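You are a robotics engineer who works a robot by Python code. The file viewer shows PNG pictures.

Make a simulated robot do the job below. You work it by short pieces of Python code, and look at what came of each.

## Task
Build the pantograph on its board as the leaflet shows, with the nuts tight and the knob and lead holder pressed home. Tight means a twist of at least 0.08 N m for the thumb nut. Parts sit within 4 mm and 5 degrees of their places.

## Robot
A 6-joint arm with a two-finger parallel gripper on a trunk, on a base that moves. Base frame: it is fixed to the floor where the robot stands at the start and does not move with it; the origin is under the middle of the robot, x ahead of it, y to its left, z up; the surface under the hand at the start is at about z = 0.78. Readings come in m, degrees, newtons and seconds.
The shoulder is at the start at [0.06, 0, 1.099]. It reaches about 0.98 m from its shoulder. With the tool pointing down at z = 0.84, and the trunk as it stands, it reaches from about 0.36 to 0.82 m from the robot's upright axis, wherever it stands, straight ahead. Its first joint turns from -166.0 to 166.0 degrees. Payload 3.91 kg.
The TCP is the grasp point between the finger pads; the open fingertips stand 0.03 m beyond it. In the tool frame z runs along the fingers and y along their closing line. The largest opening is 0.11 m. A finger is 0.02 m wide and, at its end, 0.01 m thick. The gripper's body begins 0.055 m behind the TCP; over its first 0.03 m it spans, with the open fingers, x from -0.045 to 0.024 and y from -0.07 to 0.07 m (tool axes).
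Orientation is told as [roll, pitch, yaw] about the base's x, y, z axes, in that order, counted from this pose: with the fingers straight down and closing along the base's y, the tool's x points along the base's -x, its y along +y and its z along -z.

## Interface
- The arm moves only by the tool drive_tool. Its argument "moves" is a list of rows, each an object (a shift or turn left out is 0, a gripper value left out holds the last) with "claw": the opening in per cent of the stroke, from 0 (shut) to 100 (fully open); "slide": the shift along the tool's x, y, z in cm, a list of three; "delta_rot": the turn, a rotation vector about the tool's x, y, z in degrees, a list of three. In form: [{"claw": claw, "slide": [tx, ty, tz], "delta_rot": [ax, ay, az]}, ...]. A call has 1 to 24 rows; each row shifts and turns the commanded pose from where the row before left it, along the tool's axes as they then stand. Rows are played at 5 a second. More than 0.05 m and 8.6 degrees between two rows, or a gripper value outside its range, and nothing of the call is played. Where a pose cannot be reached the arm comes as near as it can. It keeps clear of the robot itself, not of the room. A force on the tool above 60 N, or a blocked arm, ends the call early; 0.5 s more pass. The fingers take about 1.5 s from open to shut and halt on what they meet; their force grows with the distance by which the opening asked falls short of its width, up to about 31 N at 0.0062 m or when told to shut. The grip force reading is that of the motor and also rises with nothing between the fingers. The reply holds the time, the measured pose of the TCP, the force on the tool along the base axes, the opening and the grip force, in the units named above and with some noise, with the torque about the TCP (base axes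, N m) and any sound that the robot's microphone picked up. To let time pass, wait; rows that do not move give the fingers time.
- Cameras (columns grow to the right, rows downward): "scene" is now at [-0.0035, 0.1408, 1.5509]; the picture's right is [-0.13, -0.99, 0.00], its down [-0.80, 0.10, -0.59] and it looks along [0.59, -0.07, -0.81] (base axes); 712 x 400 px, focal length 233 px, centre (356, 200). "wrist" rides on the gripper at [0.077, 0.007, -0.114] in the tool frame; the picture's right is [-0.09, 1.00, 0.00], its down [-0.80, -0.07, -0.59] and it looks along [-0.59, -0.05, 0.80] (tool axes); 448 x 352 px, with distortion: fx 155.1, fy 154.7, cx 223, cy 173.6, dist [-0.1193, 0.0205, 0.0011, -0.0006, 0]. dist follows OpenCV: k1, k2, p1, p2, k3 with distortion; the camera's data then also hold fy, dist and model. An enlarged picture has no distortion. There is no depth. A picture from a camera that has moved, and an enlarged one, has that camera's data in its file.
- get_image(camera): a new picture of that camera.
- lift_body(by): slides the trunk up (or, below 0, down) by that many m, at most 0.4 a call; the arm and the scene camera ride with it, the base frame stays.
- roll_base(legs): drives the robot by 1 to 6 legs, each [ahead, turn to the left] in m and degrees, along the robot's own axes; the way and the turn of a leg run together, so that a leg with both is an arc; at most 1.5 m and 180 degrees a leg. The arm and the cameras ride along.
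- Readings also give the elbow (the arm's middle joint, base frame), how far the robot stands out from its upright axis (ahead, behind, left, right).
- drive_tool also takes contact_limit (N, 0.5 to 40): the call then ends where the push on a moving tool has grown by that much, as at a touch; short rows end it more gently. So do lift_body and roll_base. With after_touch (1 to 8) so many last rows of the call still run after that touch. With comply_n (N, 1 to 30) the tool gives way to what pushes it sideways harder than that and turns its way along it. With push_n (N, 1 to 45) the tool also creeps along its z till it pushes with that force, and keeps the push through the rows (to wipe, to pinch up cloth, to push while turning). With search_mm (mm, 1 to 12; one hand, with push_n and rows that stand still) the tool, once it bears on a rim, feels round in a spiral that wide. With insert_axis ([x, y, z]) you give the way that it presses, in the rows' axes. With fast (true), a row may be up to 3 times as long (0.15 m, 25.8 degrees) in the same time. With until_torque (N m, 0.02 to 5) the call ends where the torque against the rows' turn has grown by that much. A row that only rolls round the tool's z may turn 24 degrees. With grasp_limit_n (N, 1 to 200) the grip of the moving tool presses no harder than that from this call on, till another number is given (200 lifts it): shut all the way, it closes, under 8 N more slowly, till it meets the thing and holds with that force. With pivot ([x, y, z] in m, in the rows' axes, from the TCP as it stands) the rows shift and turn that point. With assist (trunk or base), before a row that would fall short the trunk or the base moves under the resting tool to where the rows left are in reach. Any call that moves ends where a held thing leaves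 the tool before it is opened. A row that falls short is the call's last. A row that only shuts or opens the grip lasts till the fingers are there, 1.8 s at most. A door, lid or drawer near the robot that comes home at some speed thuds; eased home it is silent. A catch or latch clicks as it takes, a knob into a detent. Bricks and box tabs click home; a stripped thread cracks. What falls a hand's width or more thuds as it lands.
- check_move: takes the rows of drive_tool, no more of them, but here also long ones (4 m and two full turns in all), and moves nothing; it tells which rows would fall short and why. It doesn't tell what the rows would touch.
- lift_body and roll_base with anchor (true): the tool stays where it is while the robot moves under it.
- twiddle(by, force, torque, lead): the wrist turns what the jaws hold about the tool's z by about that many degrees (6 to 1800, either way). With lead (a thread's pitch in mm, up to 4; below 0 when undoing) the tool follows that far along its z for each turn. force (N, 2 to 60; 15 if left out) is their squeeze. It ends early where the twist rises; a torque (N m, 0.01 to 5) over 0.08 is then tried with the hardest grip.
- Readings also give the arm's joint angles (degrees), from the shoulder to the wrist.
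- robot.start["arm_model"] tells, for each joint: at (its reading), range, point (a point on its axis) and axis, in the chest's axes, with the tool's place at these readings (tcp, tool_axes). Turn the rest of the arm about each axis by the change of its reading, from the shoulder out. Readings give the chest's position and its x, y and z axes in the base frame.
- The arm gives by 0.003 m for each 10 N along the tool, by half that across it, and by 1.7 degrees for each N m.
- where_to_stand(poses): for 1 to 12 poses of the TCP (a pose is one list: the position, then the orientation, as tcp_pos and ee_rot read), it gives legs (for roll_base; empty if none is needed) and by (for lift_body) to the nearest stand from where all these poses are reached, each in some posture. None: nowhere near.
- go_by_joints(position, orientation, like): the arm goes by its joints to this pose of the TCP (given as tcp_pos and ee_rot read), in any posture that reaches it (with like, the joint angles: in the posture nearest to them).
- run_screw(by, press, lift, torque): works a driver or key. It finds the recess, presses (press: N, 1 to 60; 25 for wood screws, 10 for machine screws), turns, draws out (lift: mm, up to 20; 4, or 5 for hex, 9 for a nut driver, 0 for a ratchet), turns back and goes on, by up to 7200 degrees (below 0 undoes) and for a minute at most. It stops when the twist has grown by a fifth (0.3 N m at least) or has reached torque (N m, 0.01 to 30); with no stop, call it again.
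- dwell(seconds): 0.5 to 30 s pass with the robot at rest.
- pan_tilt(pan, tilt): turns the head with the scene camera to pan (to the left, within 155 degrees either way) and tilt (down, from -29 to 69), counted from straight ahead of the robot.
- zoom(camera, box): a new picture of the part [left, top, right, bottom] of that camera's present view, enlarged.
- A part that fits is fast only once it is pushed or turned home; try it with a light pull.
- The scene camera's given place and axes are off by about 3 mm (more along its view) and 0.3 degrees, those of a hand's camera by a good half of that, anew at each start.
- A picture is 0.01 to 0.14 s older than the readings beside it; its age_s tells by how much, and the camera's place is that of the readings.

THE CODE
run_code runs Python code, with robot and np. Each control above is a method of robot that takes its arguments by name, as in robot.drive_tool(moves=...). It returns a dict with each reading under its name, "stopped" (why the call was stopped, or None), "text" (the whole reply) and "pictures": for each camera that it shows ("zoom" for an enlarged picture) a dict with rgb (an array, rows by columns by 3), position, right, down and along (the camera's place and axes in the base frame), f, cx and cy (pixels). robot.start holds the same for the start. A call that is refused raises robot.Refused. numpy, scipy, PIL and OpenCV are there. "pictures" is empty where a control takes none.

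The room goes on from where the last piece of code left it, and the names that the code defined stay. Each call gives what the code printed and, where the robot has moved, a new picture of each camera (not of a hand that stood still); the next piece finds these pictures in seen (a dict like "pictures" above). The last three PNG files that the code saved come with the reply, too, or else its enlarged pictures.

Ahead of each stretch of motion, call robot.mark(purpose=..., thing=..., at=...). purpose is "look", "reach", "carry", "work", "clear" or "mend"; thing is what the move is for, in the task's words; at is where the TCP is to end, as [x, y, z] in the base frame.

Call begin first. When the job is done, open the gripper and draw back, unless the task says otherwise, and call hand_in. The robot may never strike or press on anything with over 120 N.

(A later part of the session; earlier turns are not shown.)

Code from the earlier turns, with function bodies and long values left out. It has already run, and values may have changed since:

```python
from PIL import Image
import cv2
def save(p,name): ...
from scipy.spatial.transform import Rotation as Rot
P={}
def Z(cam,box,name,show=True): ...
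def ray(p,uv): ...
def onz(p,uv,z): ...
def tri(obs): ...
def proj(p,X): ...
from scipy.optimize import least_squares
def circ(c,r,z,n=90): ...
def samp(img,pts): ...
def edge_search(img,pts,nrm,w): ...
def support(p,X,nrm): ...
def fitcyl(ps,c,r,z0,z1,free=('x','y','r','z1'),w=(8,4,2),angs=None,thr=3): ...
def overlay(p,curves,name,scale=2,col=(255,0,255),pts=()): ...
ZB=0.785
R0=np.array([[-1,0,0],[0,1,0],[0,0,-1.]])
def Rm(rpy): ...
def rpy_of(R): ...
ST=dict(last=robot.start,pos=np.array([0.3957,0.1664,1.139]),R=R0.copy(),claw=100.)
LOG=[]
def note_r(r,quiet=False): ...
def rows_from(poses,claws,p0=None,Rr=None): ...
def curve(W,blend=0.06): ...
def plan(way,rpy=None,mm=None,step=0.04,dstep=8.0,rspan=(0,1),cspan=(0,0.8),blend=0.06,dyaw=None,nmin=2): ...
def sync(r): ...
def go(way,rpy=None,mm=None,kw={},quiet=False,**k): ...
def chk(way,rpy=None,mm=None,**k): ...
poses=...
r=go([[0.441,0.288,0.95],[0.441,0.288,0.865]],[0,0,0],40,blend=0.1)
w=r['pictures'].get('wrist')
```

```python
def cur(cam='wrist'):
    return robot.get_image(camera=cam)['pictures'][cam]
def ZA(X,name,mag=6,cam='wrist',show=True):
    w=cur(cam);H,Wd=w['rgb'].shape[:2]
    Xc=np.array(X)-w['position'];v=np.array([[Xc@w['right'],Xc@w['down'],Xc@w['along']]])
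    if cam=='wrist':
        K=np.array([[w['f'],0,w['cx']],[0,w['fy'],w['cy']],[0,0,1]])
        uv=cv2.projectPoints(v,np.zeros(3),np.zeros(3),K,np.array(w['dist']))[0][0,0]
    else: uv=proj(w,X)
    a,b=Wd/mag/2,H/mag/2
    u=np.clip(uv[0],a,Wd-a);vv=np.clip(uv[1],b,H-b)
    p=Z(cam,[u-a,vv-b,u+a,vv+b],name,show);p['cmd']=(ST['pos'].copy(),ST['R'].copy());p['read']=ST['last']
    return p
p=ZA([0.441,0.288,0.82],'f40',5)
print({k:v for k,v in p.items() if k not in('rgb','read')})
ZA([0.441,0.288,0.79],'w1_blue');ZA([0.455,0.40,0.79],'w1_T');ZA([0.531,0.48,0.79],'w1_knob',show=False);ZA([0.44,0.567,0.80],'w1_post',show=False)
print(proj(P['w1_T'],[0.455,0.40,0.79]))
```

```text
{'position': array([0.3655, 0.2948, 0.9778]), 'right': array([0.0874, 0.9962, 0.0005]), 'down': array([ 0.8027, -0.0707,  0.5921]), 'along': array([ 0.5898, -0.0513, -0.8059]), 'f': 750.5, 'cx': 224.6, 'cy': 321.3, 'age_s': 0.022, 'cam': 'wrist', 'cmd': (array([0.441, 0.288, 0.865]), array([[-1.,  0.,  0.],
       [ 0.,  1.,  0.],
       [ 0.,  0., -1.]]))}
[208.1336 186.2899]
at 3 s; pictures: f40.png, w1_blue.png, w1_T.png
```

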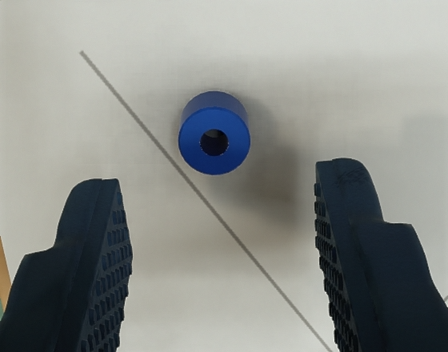

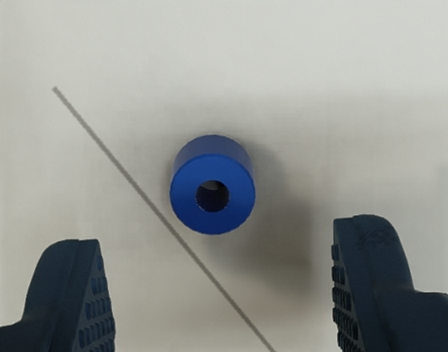

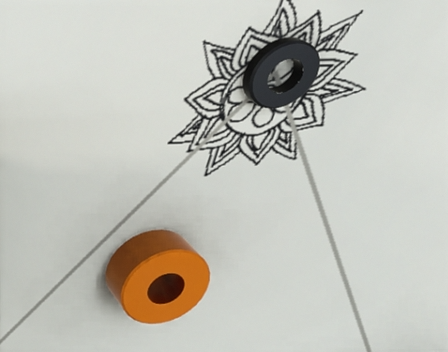

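```python
AM=robot.start['arm_model']
def FK(r):
    q=np.array(r['joint angles']);p=np.array(AM['tcp']);R=np.array(AM['tool_axes']).T
    for i in range(6,-1,-1):
        ax=np.array(AM['axis'][i])
        if not ax.any(): continue
        M=Rot.from_rotvec(ax/np.linalg.norm(ax)*np.radians(q[i]-AM['at'][i])).as_matrix()
        o=np.array(AM['point'][i]);p=o+M@(p-o);R=M@R
    C=np.array(r['chest axes']).T
    return np.array(r['chest position'])+C@p,C@R
def camR(p): return np.stack([p['right'],p['down'],p['along']],1)
for r,p in ((robot.start,P['f110_L']),(ST['last'],P['f40'])):
    x,R=FK(r);print(x,rpy_of(R),r['tcp_pos'],r['ee_rot'],R.T@(p['position']-x),Rm(r['ee_rot']).T@(p['position']-r['tcp_pos']));print((R.T@camR(p)).T.ravel())
def big(name,scale=3,gain=1.0,out=None,box=None):
    im=P[name]['rgb'].astype(float)
    if gain!=1: im=255*(im/255)**(1/gain)
    if box: im=im[box[1]:box[3],box[0]:box[2]]
    Image.fromarray(np.clip(cv2.resize(im,None,fx=scale,fy=scale,interpolation=cv2.INTER_CUBIC),0,255).astype(np.uint8)).save((out or name+'_big')+'.png')
print(fitcyl([P['w1_blue']],(0.441,0.288),.009,ZB,ZB+.012,w=(20,10,4,2)))
print(fitcyl([P['w0_a']],(0.441,0.288),.009,ZB,ZB+.012,w=(8,4,2)))
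print(fitcyl([P['w1_blue'],P['w0_a']],(0.441,0.288),.009,ZB,ZB+.012,w=(10,8,4,2),free=('x','y','r','z0','z1')))
print(fitcyl([P['w1_T']],(0.479,0.393),.011,ZB,ZB+.012,w=(16,10,4,2)))
print(fitcyl([P['w1_T'],P['w0_a']],(0.479,0.393),.011,ZB,ZB+.012,w=(10,8,4,2),free=('x','y','r','z0','z1')))
print(fitcyl([P['w1_knob'],P['w_knob']],(0.531,0.48),.011,ZB,ZB+.016,w=(10,8,4,2),free=('x','y','r','z0','z1')))
big('f40',3,2);big('f110_L',3,2);big('f110_R',3,2)
```

```text
[0.3962 0.1663 1.1385] [ 0.     -0.0057  0.0057] [0.3959, 0.1669, 1.1392] [-0.1, 0.1, 0.1] [ 0.0774  0.0059 -0.115 ] [ 0.0773  0.0052 -0.1142]
[-0.0897  0.996  -0.001  -0.8005 -0.0727 -0.595  -0.5926 -0.0526  0.8038]
[0.442  0.2883 0.8639] [0.0313 0.0329 0.1191] [0.4409, 0.2893, 0.8644] [-0.1, 0.2, 0.2] [ 0.0766  0.0067 -0.1139] [ 0.0758  0.0056 -0.1131]
[-0.0895  0.996  -0.     -0.8022 -0.072  -0.5926 -0.5902 -0.053   0.8055]
{'x': 0.44135, 'y': 0.28544, 'r': 0.00914, 'z0': 0.785, 'z1': 0.79654, 'rms': 0.1258}
{'x': 0.44051, 'y': 0.28424, 'r': 0.00901, 'z0': 0.785, 'z1': 0.79639, 'rms': 0.04446}
{'x': 0.44195, 'y': 0.28531, 'r': 0.00914, 'z0': 0.78298, 'z1': 0.79516, 'rms': 0.50094}
{'x': 0.4797, 'y': 0.39196, 'r': 0.01114, 'z0': 0.785, 'z1': 0.79637, 'rms': 0.04428}
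{'x': 0.4768, 'y': 0.38946, 'r': 0.01086, 'z0': 0.78992, 'z1': 0.80095, 'rms': 0.21084}
{'x': 0.52757, 'y': 0.47388, 'r': 0.01062, 'z0': 0.79042, 'z1': 0.80637, 'rms': 0.53124}
at 3 s; pictures: f40_big.png, f110_L_big.png, f110_R_big.png
```

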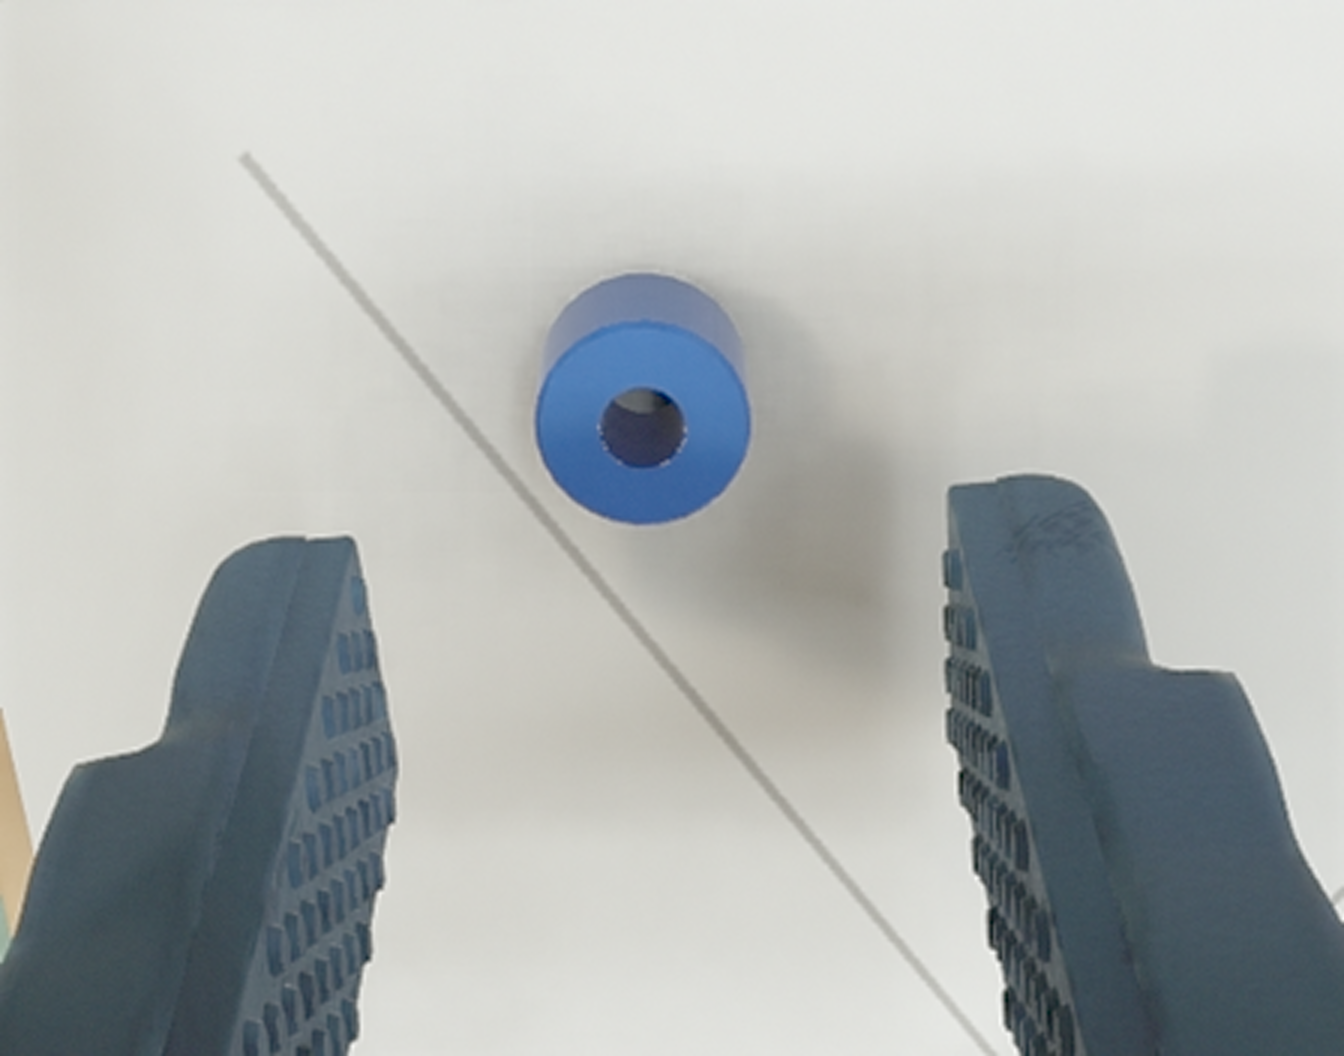

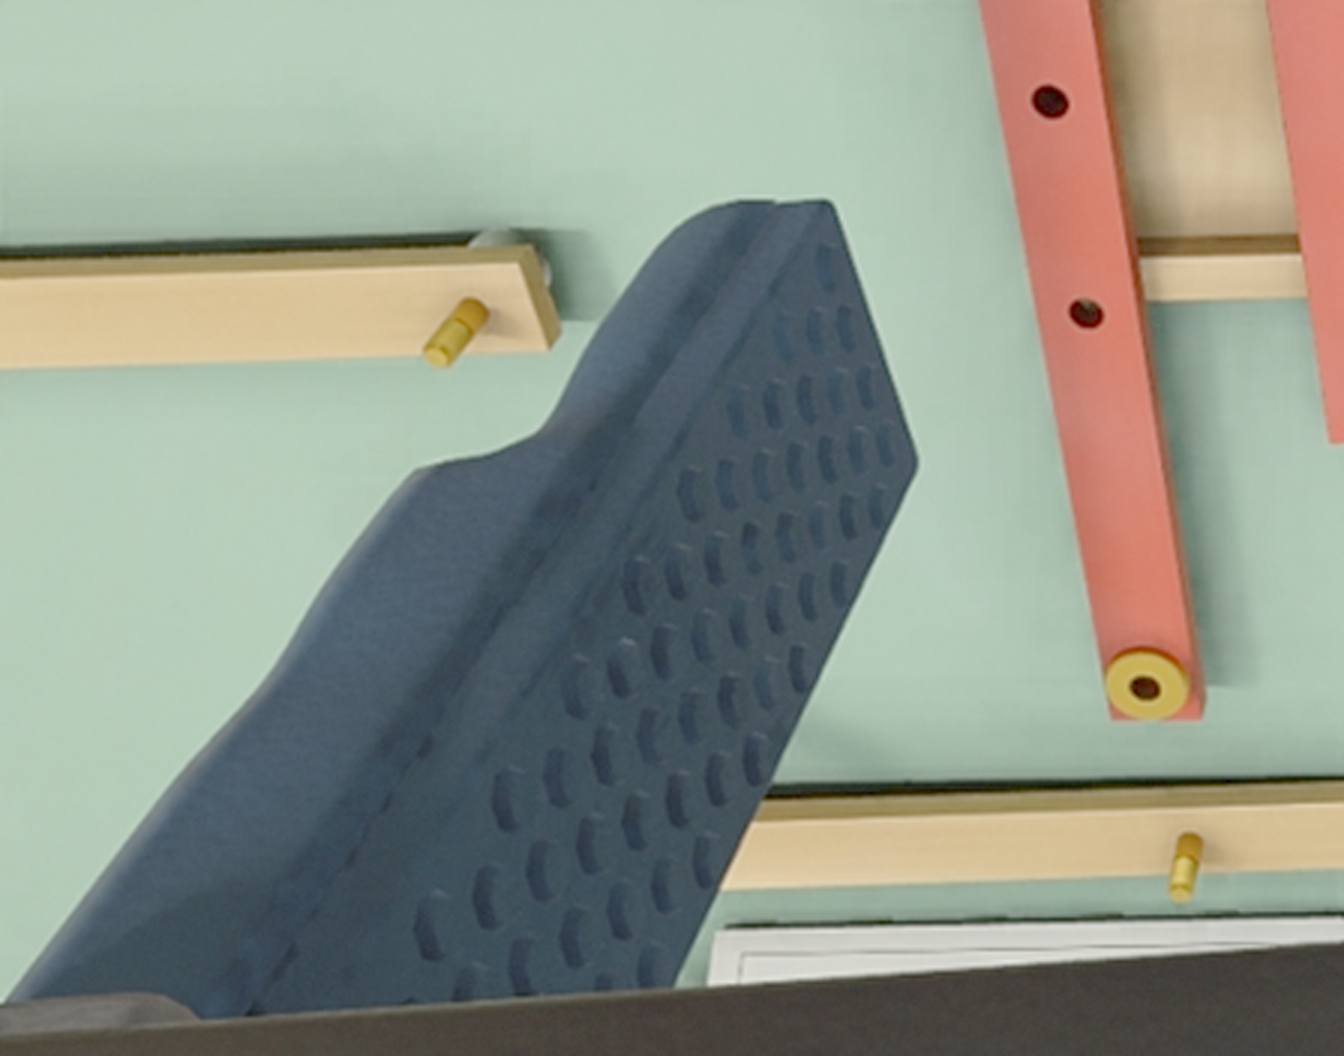

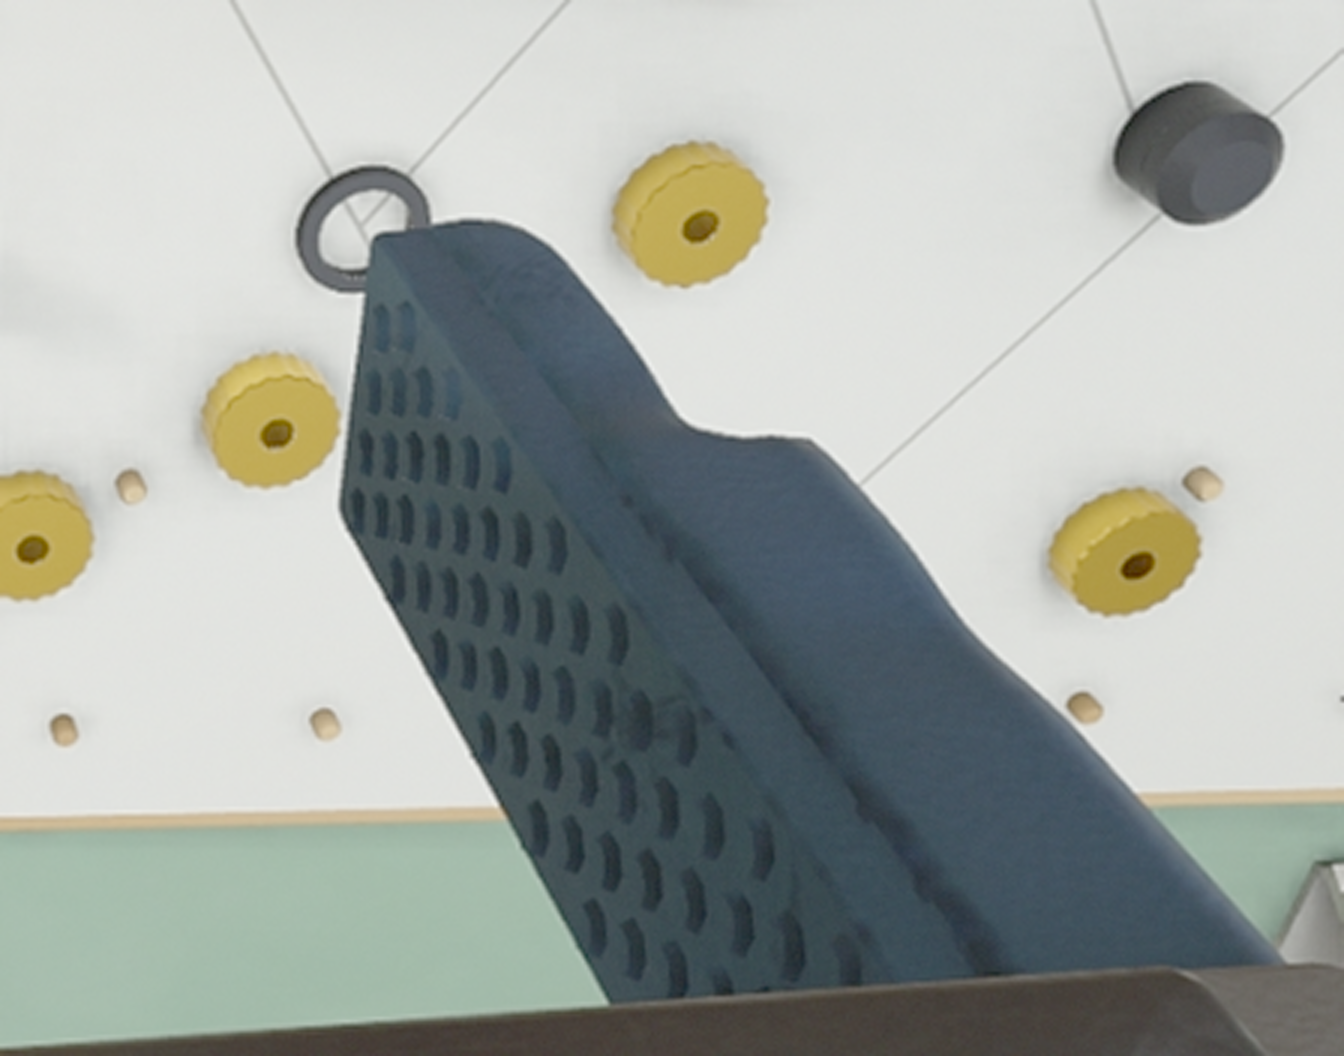

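```python
def px(a,s=3): return (np.array(a,float)+0.5)/s-0.5
Rc0=Rot.from_matrix(np.array([[-0.0896,0.996,-0.0005],[-0.8013,-0.0723,-0.5938],[-0.5914,-0.0528,0.8046]]).T).as_matrix()
fobs=[('f40',(355,536),1,-1,.040),('f40',(949,486),1,1,.040),('f110_L',(832,200),1,-1,.110),('f110_L',(920,463),-1,-1,.110),('f110_R',(371,235),1,1,.110),('f110_R',(339,512),-1,1,.110)]
def ff(v):
    t=v[:3]/1000;R=Rot.from_rotvec(v[3:6],degrees=True).as_matrix()@Rc0;d=v[6]/1000;hw=v[7]/1000;out=[]
    for n,uv,sx,sy,w in fobs:
        X=R.T@(np.array([sx*hw,sy*(w/2+d),0.03])-t);p=P[n]
        out+=list((np.array([p['cx'],p['cy']])+p['f']*X[:2]/X[2]-px(uv))/0.7)
    return np.r_[out,v[3:6]/0.2]
s=least_squares(ff,[77,6,-114,0,0,0,0,10]);print(s.x,s.fun)
print(np.sqrt(np.diag(np.linalg.inv(s.jac.T@s.jac))))
```

```text
[  77.5759    7.5658 -116.3882   -0.1189    0.0182   -0.031     0.9891    9.6429] [-0.7683  0.3325 -0.7373  0.4506  0.4123 -0.3976  0.2725 -0.0088  0.8475 -0.1798 -0.2181 -0.105  -0.5944  0.0909 -0.1551]
[0.5687 0.5322 0.5919 0.1553 0.1965 0.0924 0.1722 0.0742]
at 3 s; pictures: none, as the robot has not moved
```

```python
CAMT=s.x[:3]/1000;CAMR=Rot.from_rotvec(s.x[3:6],degrees=True).as_matrix()@Rc0
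for n,X in dict(w1_c1=[0.385,0.225,0.79],w1_c2=[0.39,0.33,0.79],w1_c3=[0.395,0.45,0.79],w1_red=[0.42,0.05,0.80],w1_red2=[0.5,0.05,0.80],w1_sw=[0.545,-0.17,0.79],w1_pen=[0.63,-0.12,0.84]).items(): ZA(X,n,show=n in('w1_red','w1_sw','w1_pen'))
Z('wrist',[140,70,320,211],'w1_wide',False)
r=go([[0.4383,0.2862,0.845],[0.4383,0.2862,0.8245]],step=0.012,kw=dict(contact_limit=5))
ZA([0.438,0.287,0.80],'w2_blue');ZA([0.455,0.40,0.79],'w2_T',show=False);Z('wrist',[140,70,320,211],'w2_wide',False)
p=P['w2_blue'];x,R=FK(r);print(x,rpy_of(R),R.T@(p['position']-x),Rm(r['ee_rot']).T@(p['position']-r['tcp_pos']));print((R.T@camR(p)).T.ravel(),p['position'])
```

```text
{'time_s': 4.6, 'tcp_pos': [0.4391, 0.2862, 0.8244], 'ee_rot': [-0.1, 0.2, 0.2], 'contact_force': [0.2, -0.4, -0.2], 'ft_torque': [0.03, -0.01, 0.0], 'width': 0.04, 'grasp_force': 0.0, 'stopped': None}
    joint angles: [-37.1, 44.0, 0.0, 114.7, 0.2, 21.4, 36.9] | joints allow a turn about the tool's z of: [130.0, -210.0]
    rows 5 cmd [0.4383 0.2862 0.8245] [0. 0. 0.] err mm [ 0.8  0.  -0.1]
[0.4388 0.286  0.8234] [-0.0057  0.1303  0.023 ] [ 0.0763  0.0083 -0.1155] [ 0.0768  0.0082 -0.1144]
[-0.0884  0.9961  0.0005 -0.8002 -0.0708 -0.5955 -0.5931 -0.0532  0.8034] [0.3627 0.2943 0.9391]
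at 5 s; pictures: scene, wrist, w1_sw.png, w1_pen.png, w2_blue.png
```

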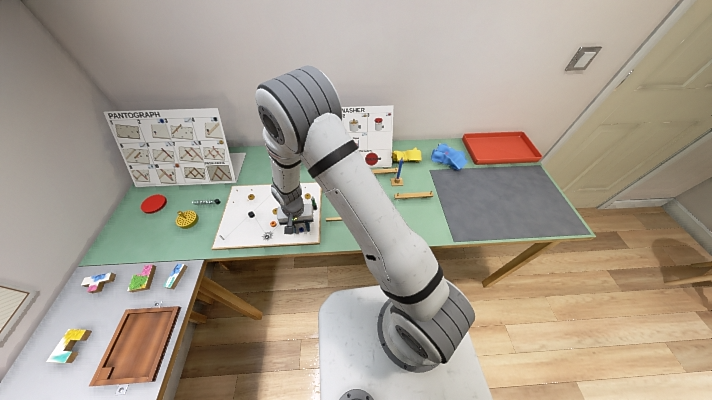

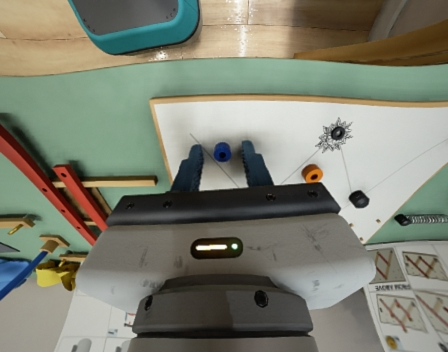

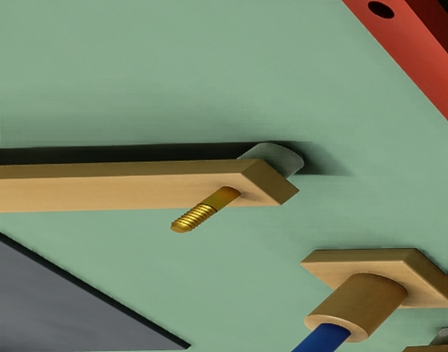

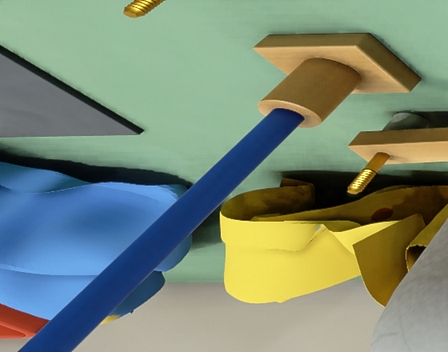

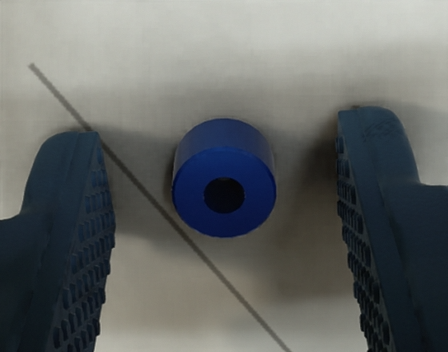

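```python
def fix(p,pose=None):
    if isinstance(p,str): p=P[p]
    x,R=p['cmd'] if pose is None else pose
    q=dict(p);C=R@CAMR;q.update(position=x+R@CAMT,right=C[:,0],down=C[:,1],along=C[:,2]);return q
for n in P:
    if P[n]['cam']=='wrist' and 'cmd' not in P[n]:
        P[n]['cmd']=P['w1_blue']['cmd'] if n.startswith('w1') else P['w2_blue']['cmd'] if n.startswith('w2') else (np.array([0.3957,0.1664,1.139]),R0)
for zb in (0.788,0.791,0.794):
  for n in ('w0_a','w1_blue','w2_blue'):
    print(zb,n,fitcyl([fix(n)],(0.438,0.2865),.009,zb,zb+.0115,w=(12,8,4,2)))
  for n in ('w0_a','w1_T','w2_T'):
    print(zb,n,fitcyl([fix(n)],(0.475,0.390),.011,zb,zb+.0115,w=(14,8,4,2)))
```

```text
0.788 w0_a {'x': 0.43856, 'y': 0.28659, 'r': 0.00899, 'z0': 0.788, 'z1': 0.79937, 'rms': 0.03732}
0.788 w1_blue {'x': 0.43985, 'y': 0.28639, 'r': 0.00917, 'z0': 0.788, 'z1': 0.79962, 'rms': 0.02236}
0.788 w2_blue {'x': 0.44035, 'y': 0.28637, 'r': 0.00932, 'z0': 0.788, 'z1': 0.79895, 'rms': 0.13119}
0.788 w0_a {'x': 0.47668, 'y': 0.39144, 'r': 0.01099, 'z0': 0.788, 'z1': 0.7991, 'rms': 0.00867}
0.788 w1_T {'x': 0.4787, 'y': 0.39339, 'r': 0.01119, 'z0': 0.788, 'z1': 0.79941, 'rms': 0.06619}
0.788 w2_T {'x': 0.4736, 'y': 0.3894, 'r': 0.01032, 'z0': 0.788, 'z1': 0.80578, 'rms': 0.35936}
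0.791 w0_a {'x': 0.43779, 'y': 0.28588, 'r': 0.00895, 'z0': 0.791, 'z1': 0.80217, 'rms': 0.02299}
0.791 w1_blue {'x': 0.43867, 'y': 0.28653, 'r': 0.00903, 'z0': 0.791, 'z1': 0.8024, 'rms': 0.02464}
0.791 w2_blue {'x': 0.4388, 'y': 0.28651, 'r': 0.00913, 'z0': 0.791, 'z1': 0.80173, 'rms': 0.18109}
0.791 w0_a {'x': 0.47566, 'y': 0.39004, 'r': 0.01092, 'z0': 0.791, 'z1': 0.80202, 'rms': 0.01061}
0.791 w1_T {'x': 0.47689, 'y': 0.39186, 'r': 0.01101, 'z0': 0.791, 'z1': 0.80227, 'rms': 0.05467}
0.791 w2_T {'x': 0.4768, 'y': 0.39158, 'r': 0.01097, 'z0': 0.791, 'z1': 0.8022, 'rms': 0.20996}
0.794 w0_a {'x': 0.43703, 'y': 0.28516, 'r': 0.0089, 'z0': 0.794, 'z1': 0.80506, 'rms': 0.02299}
0.794 w1_blue {'x': 0.43748, 'y': 0.28667, 'r': 0.00888, 'z0': 0.794, 'z1': 0.80526, 'rms': 0.03699}
0.794 w2_blue {'x': 0.43723, 'y': 0.28666, 'r': 0.00895, 'z0': 0.794, 'z1': 0.80452, 'rms': 0.18108}
0.794 w0_a {'x': 0.4698, 'y': 0.38728, 'r': 0.0064, 'z0': 0.794, 'z1': 0.81701, 'rms': 0.46468}
0.794 w1_T {'x': 0.47512, 'y': 0.39034, 'r': 0.01085, 'z0': 0.794, 'z1': 0.80507, 'rms': 0.05306}
0.794 w2_T {'x': 0.47446, 'y': 0.38961, 'r': 0.01075, 'z0': 0.794, 'z1': 0.80499, 'rms': 0.21073}
at 5 s; pictures: none, as the robot has not moved
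```

```python
ZB=0.792
def claw(mm,**kw):
    r=robot.drive_tool(moves=[{'claw':mm/1.1}],**kw);ST['claw']=mm/1.1;return note_r(r)
print(fitcyl([P['s0_board']],(0.436,0.5645),.003,ZB,ZB+.031,w=(4,3,2)))
claw(0)
ZA([0.438,0.287,0.80],'w3_blue',show=False)
robot.mark(purpose='carry',thing='blue spacer',at=[0.437,0.566,0.8245])
r=go([[0.4383,0.2862,0.89],[0.437,0.566,0.885]],blend=0.05,step=0.035)
ZA([0.437,0.566,0.83],'w4_post')
```

```text
{'x': 0.43553, 'y': 0.56387, 'r': 0.00291, 'z0': 0.792, 'z1': 0.82102, 'rms': 0.08516}
{'time_s': 5.6, 'tcp_pos': [0.4383, 0.2867, 0.8236], 'ee_rot': [-0.1, 0.2, 0.2], 'contact_force': [0.4, 0.5, -0.6], 'ft_torque': [-0.01, 0.0, 0.0], 'width': 0.0168, 'grasp_force': 31.2, 'stopped': None}
    mean force: [0.03, 0.0, 0.27] | joint angles: [-37.0, 44.0, 0.0, 114.8, 0.2, 21.3, 36.8] | joints allow a turn about the tool's z of: [130.0, -210.0]
{'time_s': 8.5, 'tcp_pos': [0.4376, 0.5667, 0.8861], 'ee_rot': [-0.1, 0.2, 0.2], 'contact_force': [-0.5, -0.2, 0.7], 'ft_torque': [-0.03, 0.0, -0.03], 'width': 0.0168, 'grasp_force': 31.5, 'stopped': None}
    joint angles: [-56.4, 58.0, 0.0, 68.2, 0.1, 53.8, 56.2] | joints allow a turn about the tool's z of: [110.0, -220.0]
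    rows 12 cmd [0.437 0.566 0.885] [0. 0. 0.] err mm [0.6 0.7 1.1]
at 8 s; pictures: scene, wrist, w4_post.png
```

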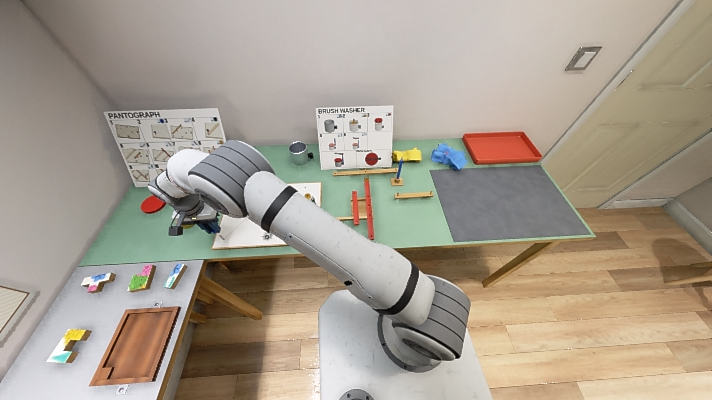

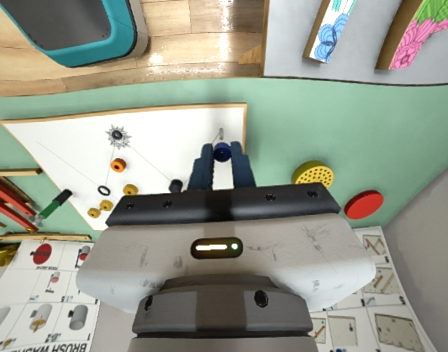

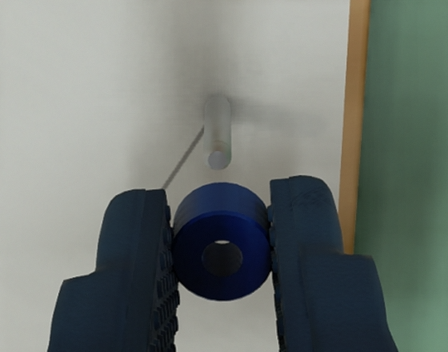

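```python
def fitcirc(ps,c,r,z,free=('x','y','r'),w=(6,3,2),angs=None,thr=2):
    par=dict(x=c[0],y=c[1],r=r,z=z)
    def X(q): return circ((q['x'],q['y']),q['r'],q['z'],360)
    for ww in w:
        obs=[]
        for j,p in enumerate(ps):
            a=np.radians(np.arange(0,360,6) if angs is None else np.array(angs[j]));n=np.stack([np.cos(a),np.sin(a)],1)
            img=255*(p['rgb']/255.)**0.7
            e,g=edge_search(img,support(p,X(par),n),n,ww)
            k=g>thr; obs.append((p,e[k],n[k]))
        def f(v):
            q=dict(par);q.update(zip(free,v/1000))
            return np.concatenate([((support(p,X(q),n)-e)*n).sum(1) for p,e,n in obs])
        s=least_squares(f,np.array([par[k] for k in free])*1000,loss='soft_l1',f_scale=0.4,diff_step=1e-6)
        par.update(zip(free,s.x/1000))
    par['rms']=float(np.median(np.abs(s.fun)));par['n']=len(s.fun)
    return {k:round(float(v),5) for k,v in par.items()}
def cc(f): 
    return [circ((f['x'],f['y']),f['r'],f[k]) for k in ('z','z0','z1') if k in f]
p=fix('w4_post')
print(onz(p,(219,159.5),0.822),onz(p,(217,107),ZB))
ft=fitcirc([p],onz(p,(219,159.5),0.822),.0022,0.822,w=(3,2));print('post top',ft)
fp=fitcyl([fix('w1_post')],(0.436,0.564),.003,ZB,ZB+.030,w=(10,5,2));print('post far',fp)
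zt=0.885-0.0325+0.0112
fs=fitcyl([p],(0.437,0.566),.009,zt-0.0112,zt,w=(4,3,2),thr=1.5,free=('x','y','r'));print('spacer',fs)
fh=fitcirc([p],(0.437,0.566),.0036,zt,w=(4,3,2),thr=1);print('hole',fh)
overlay(p,cc(ft)+cc(fs)+cc(fh)+[circ((ft['x'],ft['y']),.003,ZB)],'a',3)
ZA([0.455,0.40,0.79],'w4_T',show=False);ZA([0.528,0.478,0.80],'w4_knob',show=False);ZA([0.533,0.236,0.82],'w4_lead')
print(fitcyl([fix('w4_T')],(0.476,0.391),.011,ZB,ZB+.0115,w=(8,4,2)))
print(P['w4_post']['position'],p['position'],FK(r)[0])
Z('scene',[322,160,440,226],'s4_bars1')
```

```text
[0.437  0.5654 0.822 ] [0.4367 0.5648 0.792 ]
post top {'x': 0.43714, 'y': 0.56521, 'r': 0.00224, 'z': 0.822, 'rms': 0.41376, 'n': 56.0}
post far {'x': 0.43703, 'y': 0.5648, 'r': 0.00298, 'z0': 0.792, 'z1': 0.82088, 'rms': 0.12055}
spacer {'x': 0.43696, 'y': 0.56602, 'r': 0.00896, 'z0': 0.8525, 'z1': 0.8637, 'rms': 0.23231}
hole {'x': 0.43719, 'y': 0.56604, 'r': 0.0036, 'z': 0.8637, 'rms': 0.23239, 'n': 60.0}
{'x': 0.47603, 'y': 0.39044, 'r': 0.01095, 'z0': 0.792, 'z1': 0.8031, 'rms': 0.08715}
[0.3594 0.5732 0.9994] [0.3594 0.5736 1.0014] [0.4368 0.5662 0.8849]
at 8 s; pictures: a.png, w4_lead.png, s4_bars1.png
```

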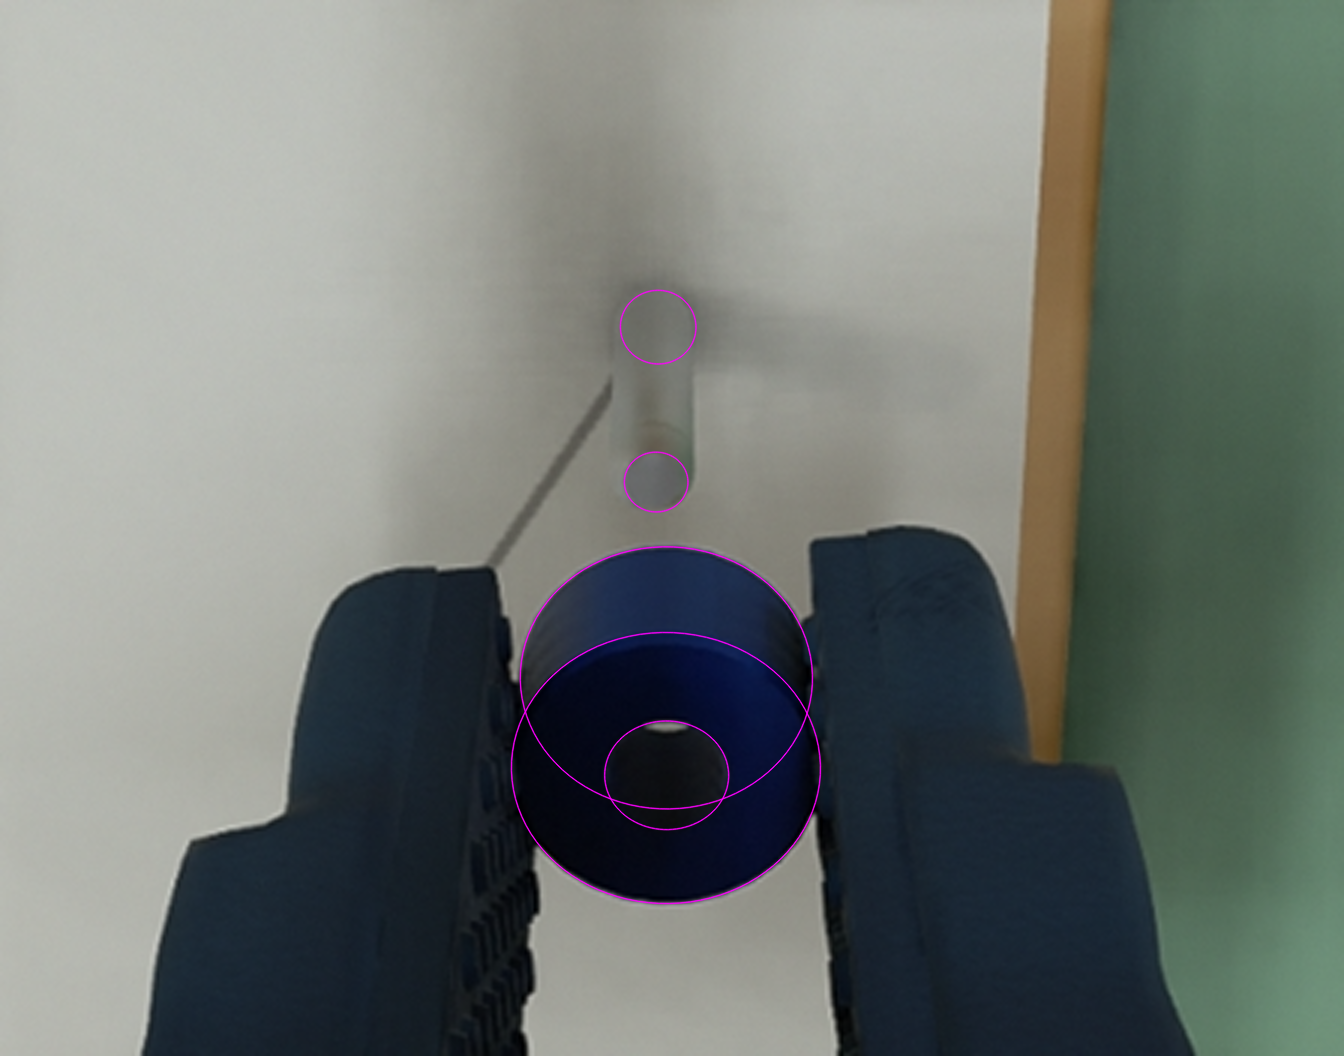

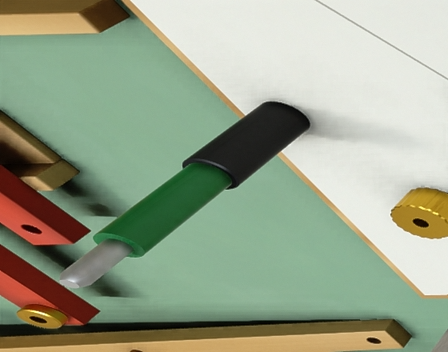

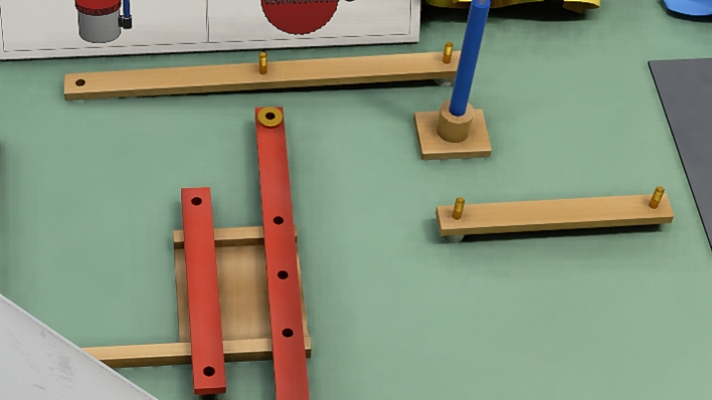

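```python
r=go([[0.437,0.565,0.872],[0.437,0.565,0.8243]],step=0.006,kw=dict(contact_limit=4))
ZA([0.437,0.565,0.81],'w5_post');ZA([0.528,0.478,0.80],'w5_knob',show=False);ZA([0.455,0.40,0.79],'w5_T',show=False)
```

```text
{'time_s': 11.7, 'tcp_pos': [0.4358, 0.5638, 0.8238], 'ee_rot': [-0.1, 0.2, 0.2], 'contact_force': [0.5, 1.0, -0.7], 'ft_torque': [0.01, 0.0, 0.04], 'width': 0.0168, 'grasp_force': 31.0, 'stopped': None}
    joint angles: [-56.3, 63.4, 0.0, 67.5, 0.1, 49.1, 56.1] | joints allow a turn about the tool's z of: [110.0, -220.0]
    rows 13 cmd [0.437  0.565  0.8243] [0. 0. 0.] err mm [-1.2 -1.2 -0.5]
at 12 s; pictures: scene, wrist, w5_post.png
```

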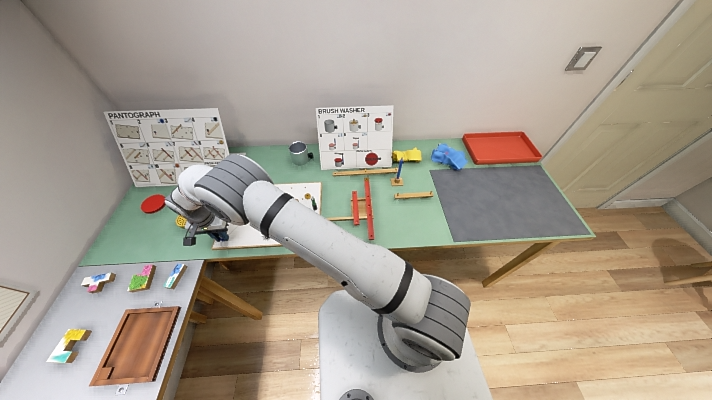

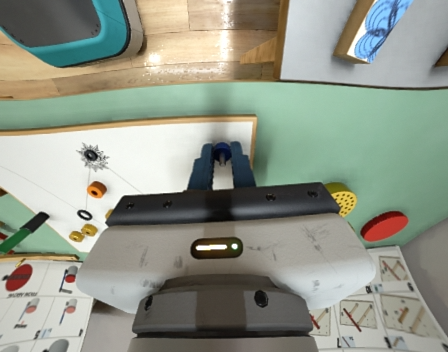

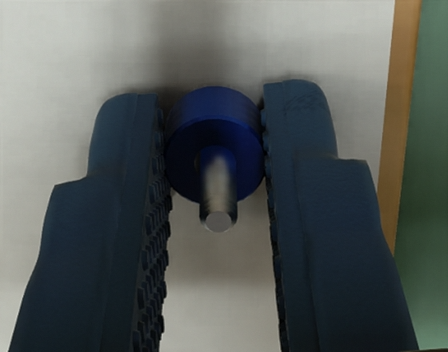

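```python
for n in ('w1_knob','w4_knob','w5_knob'): fk=fitcyl([fix(n)],(0.528,0.4775),.011,ZB,ZB+.0155,w=(8,4,2));print(n,fk)
K0=np.array([fk['x'],fk['y']])
assert np.linalg.norm(K0-[0.528,0.4775])<0.003
robot.mark(purpose='clear',thing='blue spacer',at=[0.437,0.565,0.87])
claw(40)
robot.mark(purpose='reach',thing='knob (it stands in the long bar\'s place)',at=[*K0,0.828])
r=go([[0.437,0.565,0.872],[*K0,0.872],[*K0,0.828]],blend=0.025,step=0.02)
ZA([*K0,0.80],'w6_knob')
print(fitcyl([fix('w6_knob')],K0,.011,ZB,ZB+.0155,w=(8,4,2)))
ZA([0.476,0.391,0.80],'w6_or');print(fitcyl([fix('w6_or')],(0.476,0.391),.011,ZB,ZB+.0115,w=(8,4,2)))
ZA([0.437,0.565,0.805],'w6_post');print(fitcyl([fix('w6_post')],(0.437,0.565),.009,ZB,ZB+.0115,w=(4,2)))
```

```text
w1_knob {'x': 0.52837, 'y': 0.47746, 'r': 0.01089, 'z0': 0.792, 'z1': 0.80787, 'rms': 0.1861}
w4_knob {'x': 0.52791, 'y': 0.47675, 'r': 0.01091, 'z0': 0.792, 'z1': 0.80744, 'rms': 0.15838}
w5_knob {'x': 0.53061, 'y': 0.4767, 'r': 0.01069, 'z0': 0.792, 'z1': 0.80773, 'rms': 0.49801}
{'time_s': 12.5, 'tcp_pos': [0.436, 0.564, 0.8233], 'ee_rot': [-0.1, 0.2, 0.2], 'contact_force': [0.5, -0.7, -0.2], 'ft_torque': [-0.01, 0.01, 0.01], 'width': 0.0399, 'grasp_force': 0.1, 'stopped': None}
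    mean force: [-0.11, 0.01, 0.08] | joint angles: [-56.3, 63.5, 0.0, 67.4, 0.1, 49.1, 56.1] | joints allow a turn about the tool's z of: [110.0, -220.0]
{'time_s': 15.5, 'tcp_pos': [0.5326, 0.4781, 0.8283], 'ee_rot': [-0.1, 0.2, 0.2], 'contact_force': [1.1, -0.6, 0.3], 'ft_torque': [0.02, 0.0, -0.02], 'width': 0.0399, 'grasp_force': 0.0, 'stopped': None}
    joint angles: [-45.4, 61.9, 0.0, 70.1, 0.1, 48.0, 45.3] | joints allow a turn about the tool's z of: [120.0, -210.0]
    rows 13 cmd [0.5306 0.4767 0.828 ] [0. 0. 0.] err mm [1.99 1.4  0.3 ]
{'x': 0.5312, 'y': 0.47615, 'r': 0.0106, 'z0': 0.792, 'z1': 0.80691, 'rms': 0.70553}
{'x': 0.47526, 'y': 0.39048, 'r': 0.01099, 'z0': 0.792, 'z1': 0.80309, 'rms': 0.1241}
{'x': 0.43669, 'y': 0.56469, 'r': 0.0091, 'z0': 0.792, 'z1': 0.80307, 'rms': 0.61353}
at 16 s; pictures: scene, wrist, w6_knob.png, w6_or.png, w6_post.png
```

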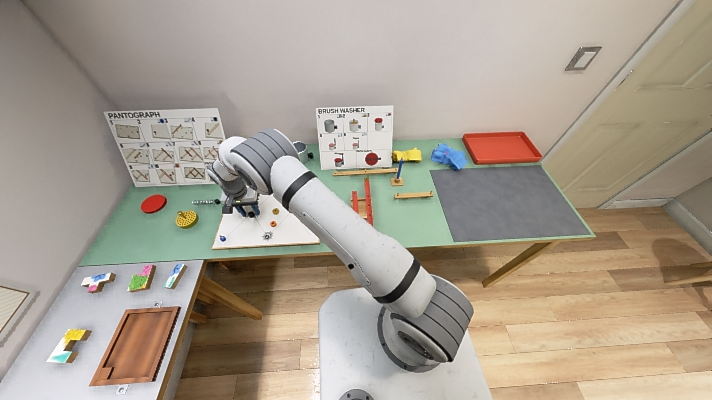

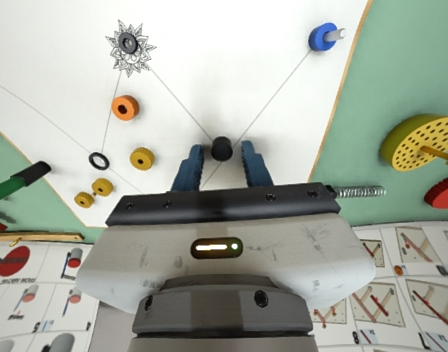

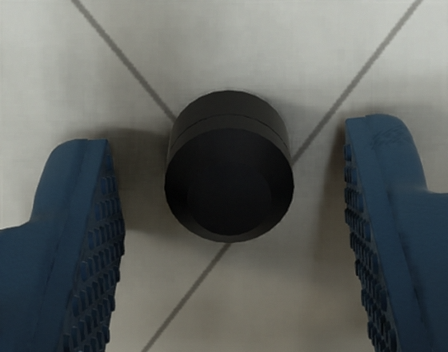

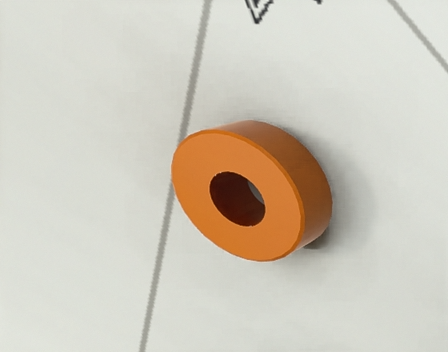

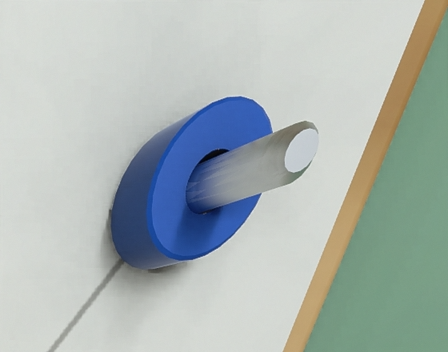

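```python
fk=fitcyl([fix('w6_knob')],(0.5275,0.4767),.011,ZB,ZB+.0155,w=(14,8,4,2));print(fk)
overlay(fix('w6_knob'),cc(fk),'a',2)
for n,X in dict(T=[0.427,0.41,0.795],B=[0.531,0.326,0.795],nC=[0.532,0.386,0.797],nR=[0.58,0.287,0.797],lead=[0.529,0.236,0.825]).items(): ZA(X,'w6_'+n,show=False)
claw(0)
robot.mark(purpose='carry',thing='knob, out of the long bar\'s way',at=[0.452,0.485,0.828])
r=go([[*K0,0.843],[0.452,0.485,0.843],[0.452,0.485,0.828]],blend=0.02,step=0.015)
ZA([0.45,0.485,0.80],'w7_knob');ZA([0.476,0.391,0.80],'w7_or',show=False);ZA([0.427,0.41,0.795],'w7_T',show=False);ZA([0.437,0.565,0.805],'w7_post',show=False)
print(fitcyl([fix('w7_or')],(0.476,0.391),.011,ZB,ZB+.0115,w=(8,4,2)))
```

```text
{'x': 0.52731, 'y': 0.47677, 'r': 0.01098, 'z0': 0.792, 'z1': 0.80748, 'rms': 0.03413}
{'time_s': 16.3, 'tcp_pos': [0.5327, 0.4783, 0.8281], 'ee_rot': [-0.1, 0.2, 0.2], 'contact_force': [-0.4, -0.1, 0.5], 'ft_torque': [-0.04, -0.01, 0.0], 'width': 0.0206, 'grasp_force': 31.1, 'stopped': None}
    mean force: [0.33, -0.08, 0.13] | joint angles: [-45.4, 62.0, 0.0, 70.0, 0.1, 48.0, 45.3] | joints allow a turn about the tool's z of: [120.0, -210.0]
{'time_s': 18.5, 'tcp_pos': [0.4532, 0.486, 0.8298], 'ee_rot': [-0.1, 0.2, 0.2], 'contact_force': [-0.3, 0.9, -0.7], 'ft_torque': [0.01, 0.0, -0.03], 'width': 0.0206, 'grasp_force': 31.5, 'stopped': None}
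    joint angles: [-51.1, 56.2, 0.0, 83.0, 0.1, 40.9, 50.9] | joints allow a turn about the tool's z of: [120.0, -220.0]
    rows 9 cmd [0.452 0.485 0.828] [0. 0. 0.] err mm [1.2 1.  1.8]
{'x': 0.47511, 'y': 0.39159, 'r': 0.01084, 'z0': 0.792, 'z1': 0.80314, 'rms': 0.01962}
at 18 s; pictures: scene, wrist, a.png, w7_knob.png
```

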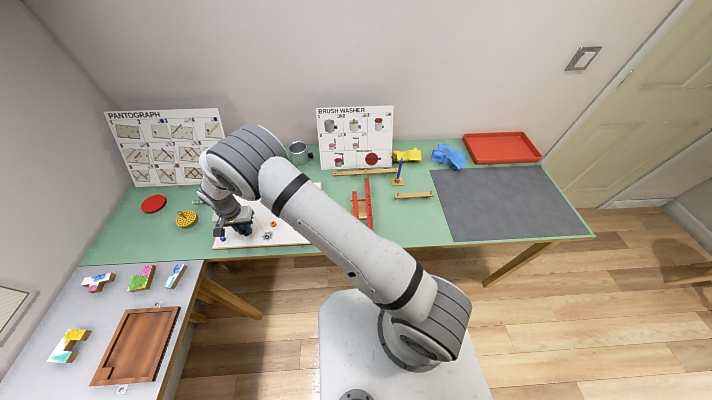

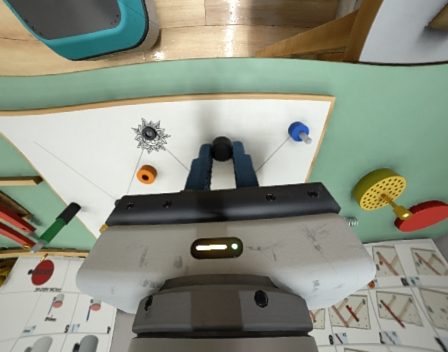

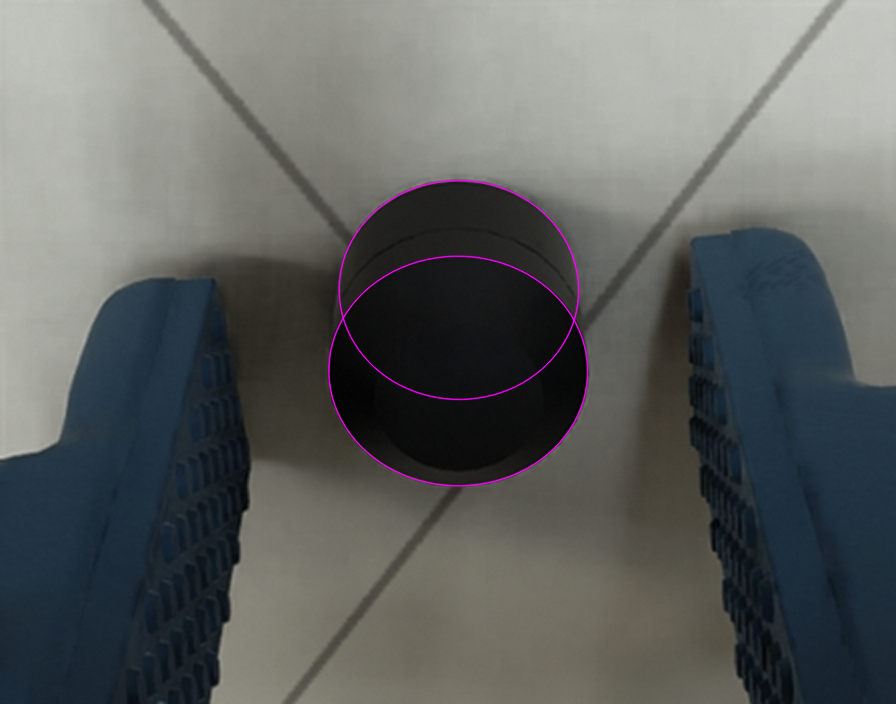

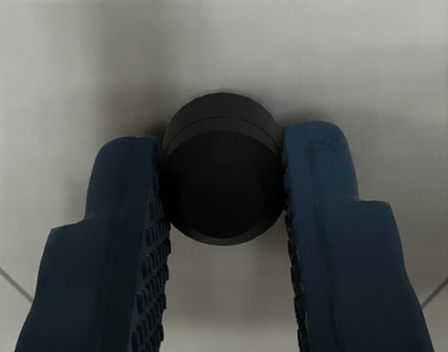

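```python
robot.mark(purpose='clear',thing='knob',at=[0.452,0.485,0.855])
claw(40)
robot.mark(purpose='reach',thing='orange weight (it lies in the short bar\'s place)',at=[0.4755,0.391,0.8245])
r=go([[0.452,0.485,0.858],[0.4755,0.391,0.858],[0.4755,0.391,0.8245]],blend=0.02,step=0.018)
ZA([0.476,0.391,0.80],'w8_or')
f=fitcyl([fix('w8_or')],(0.4755,0.391),.011,ZB,ZB+.0115,w=(14,8,4,2));print(f)
for n,X in dict(T=[0.427,0.41,0.795],B=[0.531,0.326,0.795],knob=[0.449,0.485,0.8],post=[0.437,0.565,0.805],E=[0.416,0.256,0.792],lead=[0.529,0.236,0.825]).items(): ZA(X,'w8_'+n,show=n=='knob')
print(fitcyl([fix('w8_knob')],(0.449,0.485),.011,ZB,ZB+.0155,w=(14,8,4,2)))
if np.hypot(f['x']-0.4755,f['y']-0.391)<0.003:
    claw(0)
    robot.mark(purpose='carry',thing='orange weight, out of the short bar\'s way',at=[0.438,0.335,0.8243])
    r=go([[0.4755,0.391,0.838],[0.438,0.335,0.838],[0.438,0.335,0.8243]],blend=0.02,step=0.013)
    for n,X in dict(o=[0.438,0.335,0.80],T=[0.427,0.41,0.795],knob=[0.449,0.485,0.8],post=[0.437,0.565,0.805],E=[0.416,0.256,0.792],lead=[0.529,0.236,0.825]).items(): ZA(X,'w9_'+n,show=n=='o')
```

```text
{'time_s': 19.2, 'tcp_pos': [0.4532, 0.4856, 0.8293], 'ee_rot': [-0.1, 0.2, 0.2], 'contact_force': [-1.0, -1.1, 1.0], 'ft_torque': [0.0, 0.0, 0.02], 'width': 0.0397, 'grasp_force': 0.1, 'stopped': None}
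    mean force: [-0.15, -0.08, 0.08] | joint angles: [-51.0, 56.2, 0.0, 83.0, 0.1, 40.8, 50.9] | joints allow a turn about the tool's z of: [120.0, -220.0]
{'time_s': 21.9, 'tcp_pos': [0.4757, 0.3911, 0.8251], 'ee_rot': [-0.1, 0.2, 0.2], 'contact_force': [0.3, 0.8, -0.2], 'ft_torque': [0.0, -0.02, -0.05], 'width': 0.0397, 'grasp_force': 0.0, 'stopped': None}
    joint angles: [-43.3, 51.4, 0.0, 95.2, 0.1, 33.4, 43.2] | joints allow a turn about the tool's z of: [130.0, -210.0]
    rows 11 cmd [0.4755 0.391  0.8245] [0. 0. 0.] err mm [0.2 0.1 0.6]
{'x': 0.47586, 'y': 0.39033, 'r': 0.01101, 'z0': 0.792, 'z1': 0.80266, 'rms': 0.1859}
{'x': 0.44845, 'y': 0.48338, 'r': 0.01092, 'z0': 0.792, 'z1': 0.80746, 'rms': 0.05318}
{'time_s': 22.6, 'tcp_pos': [0.4752, 0.3918, 0.8263], 'ee_rot': [-0.1, 0.2, 0.2], 'contact_force': [0.5, 0.3, 0.0], 'ft_torque': [0.01, 0.01, 0.02], 'width': 0.0209, 'grasp_force': 30.8, 'stopped': None}
    mean force: [-0.28, 0.01, 0.06] | joint angles: [-43.3, 51.4, 0.0, 95.2, 0.1, 33.5, 43.1] | joints allow a turn about the tool's z of: [130.0, -210.0]
{'time_s': 24.7, 'tcp_pos': [0.4385, 0.3357, 0.8259], 'ee_rot': [-0.1, 0.2, 0.2], 'contact_force': [-0.2, 1.1, 0.4], 'ft_torque': [-0.04, -0.02, -0.03], 'width': 0.0208, 'grasp_force': 31.6, 'stopped': None}
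    joint angles: [-41.6, 46.0, 0.0, 108.8, 0.1, 25.3, 41.5] | joints allow a turn about the tool's z of: [130.0, -210.0]
    rows 9 cmd [0.438  0.335  0.8243] [0. 0. 0.] err mm [0.5 0.7 1.6]
at 25 s; pictures: scene, wrist, w8_or.png, w8_knob.png, w9_o.png
```

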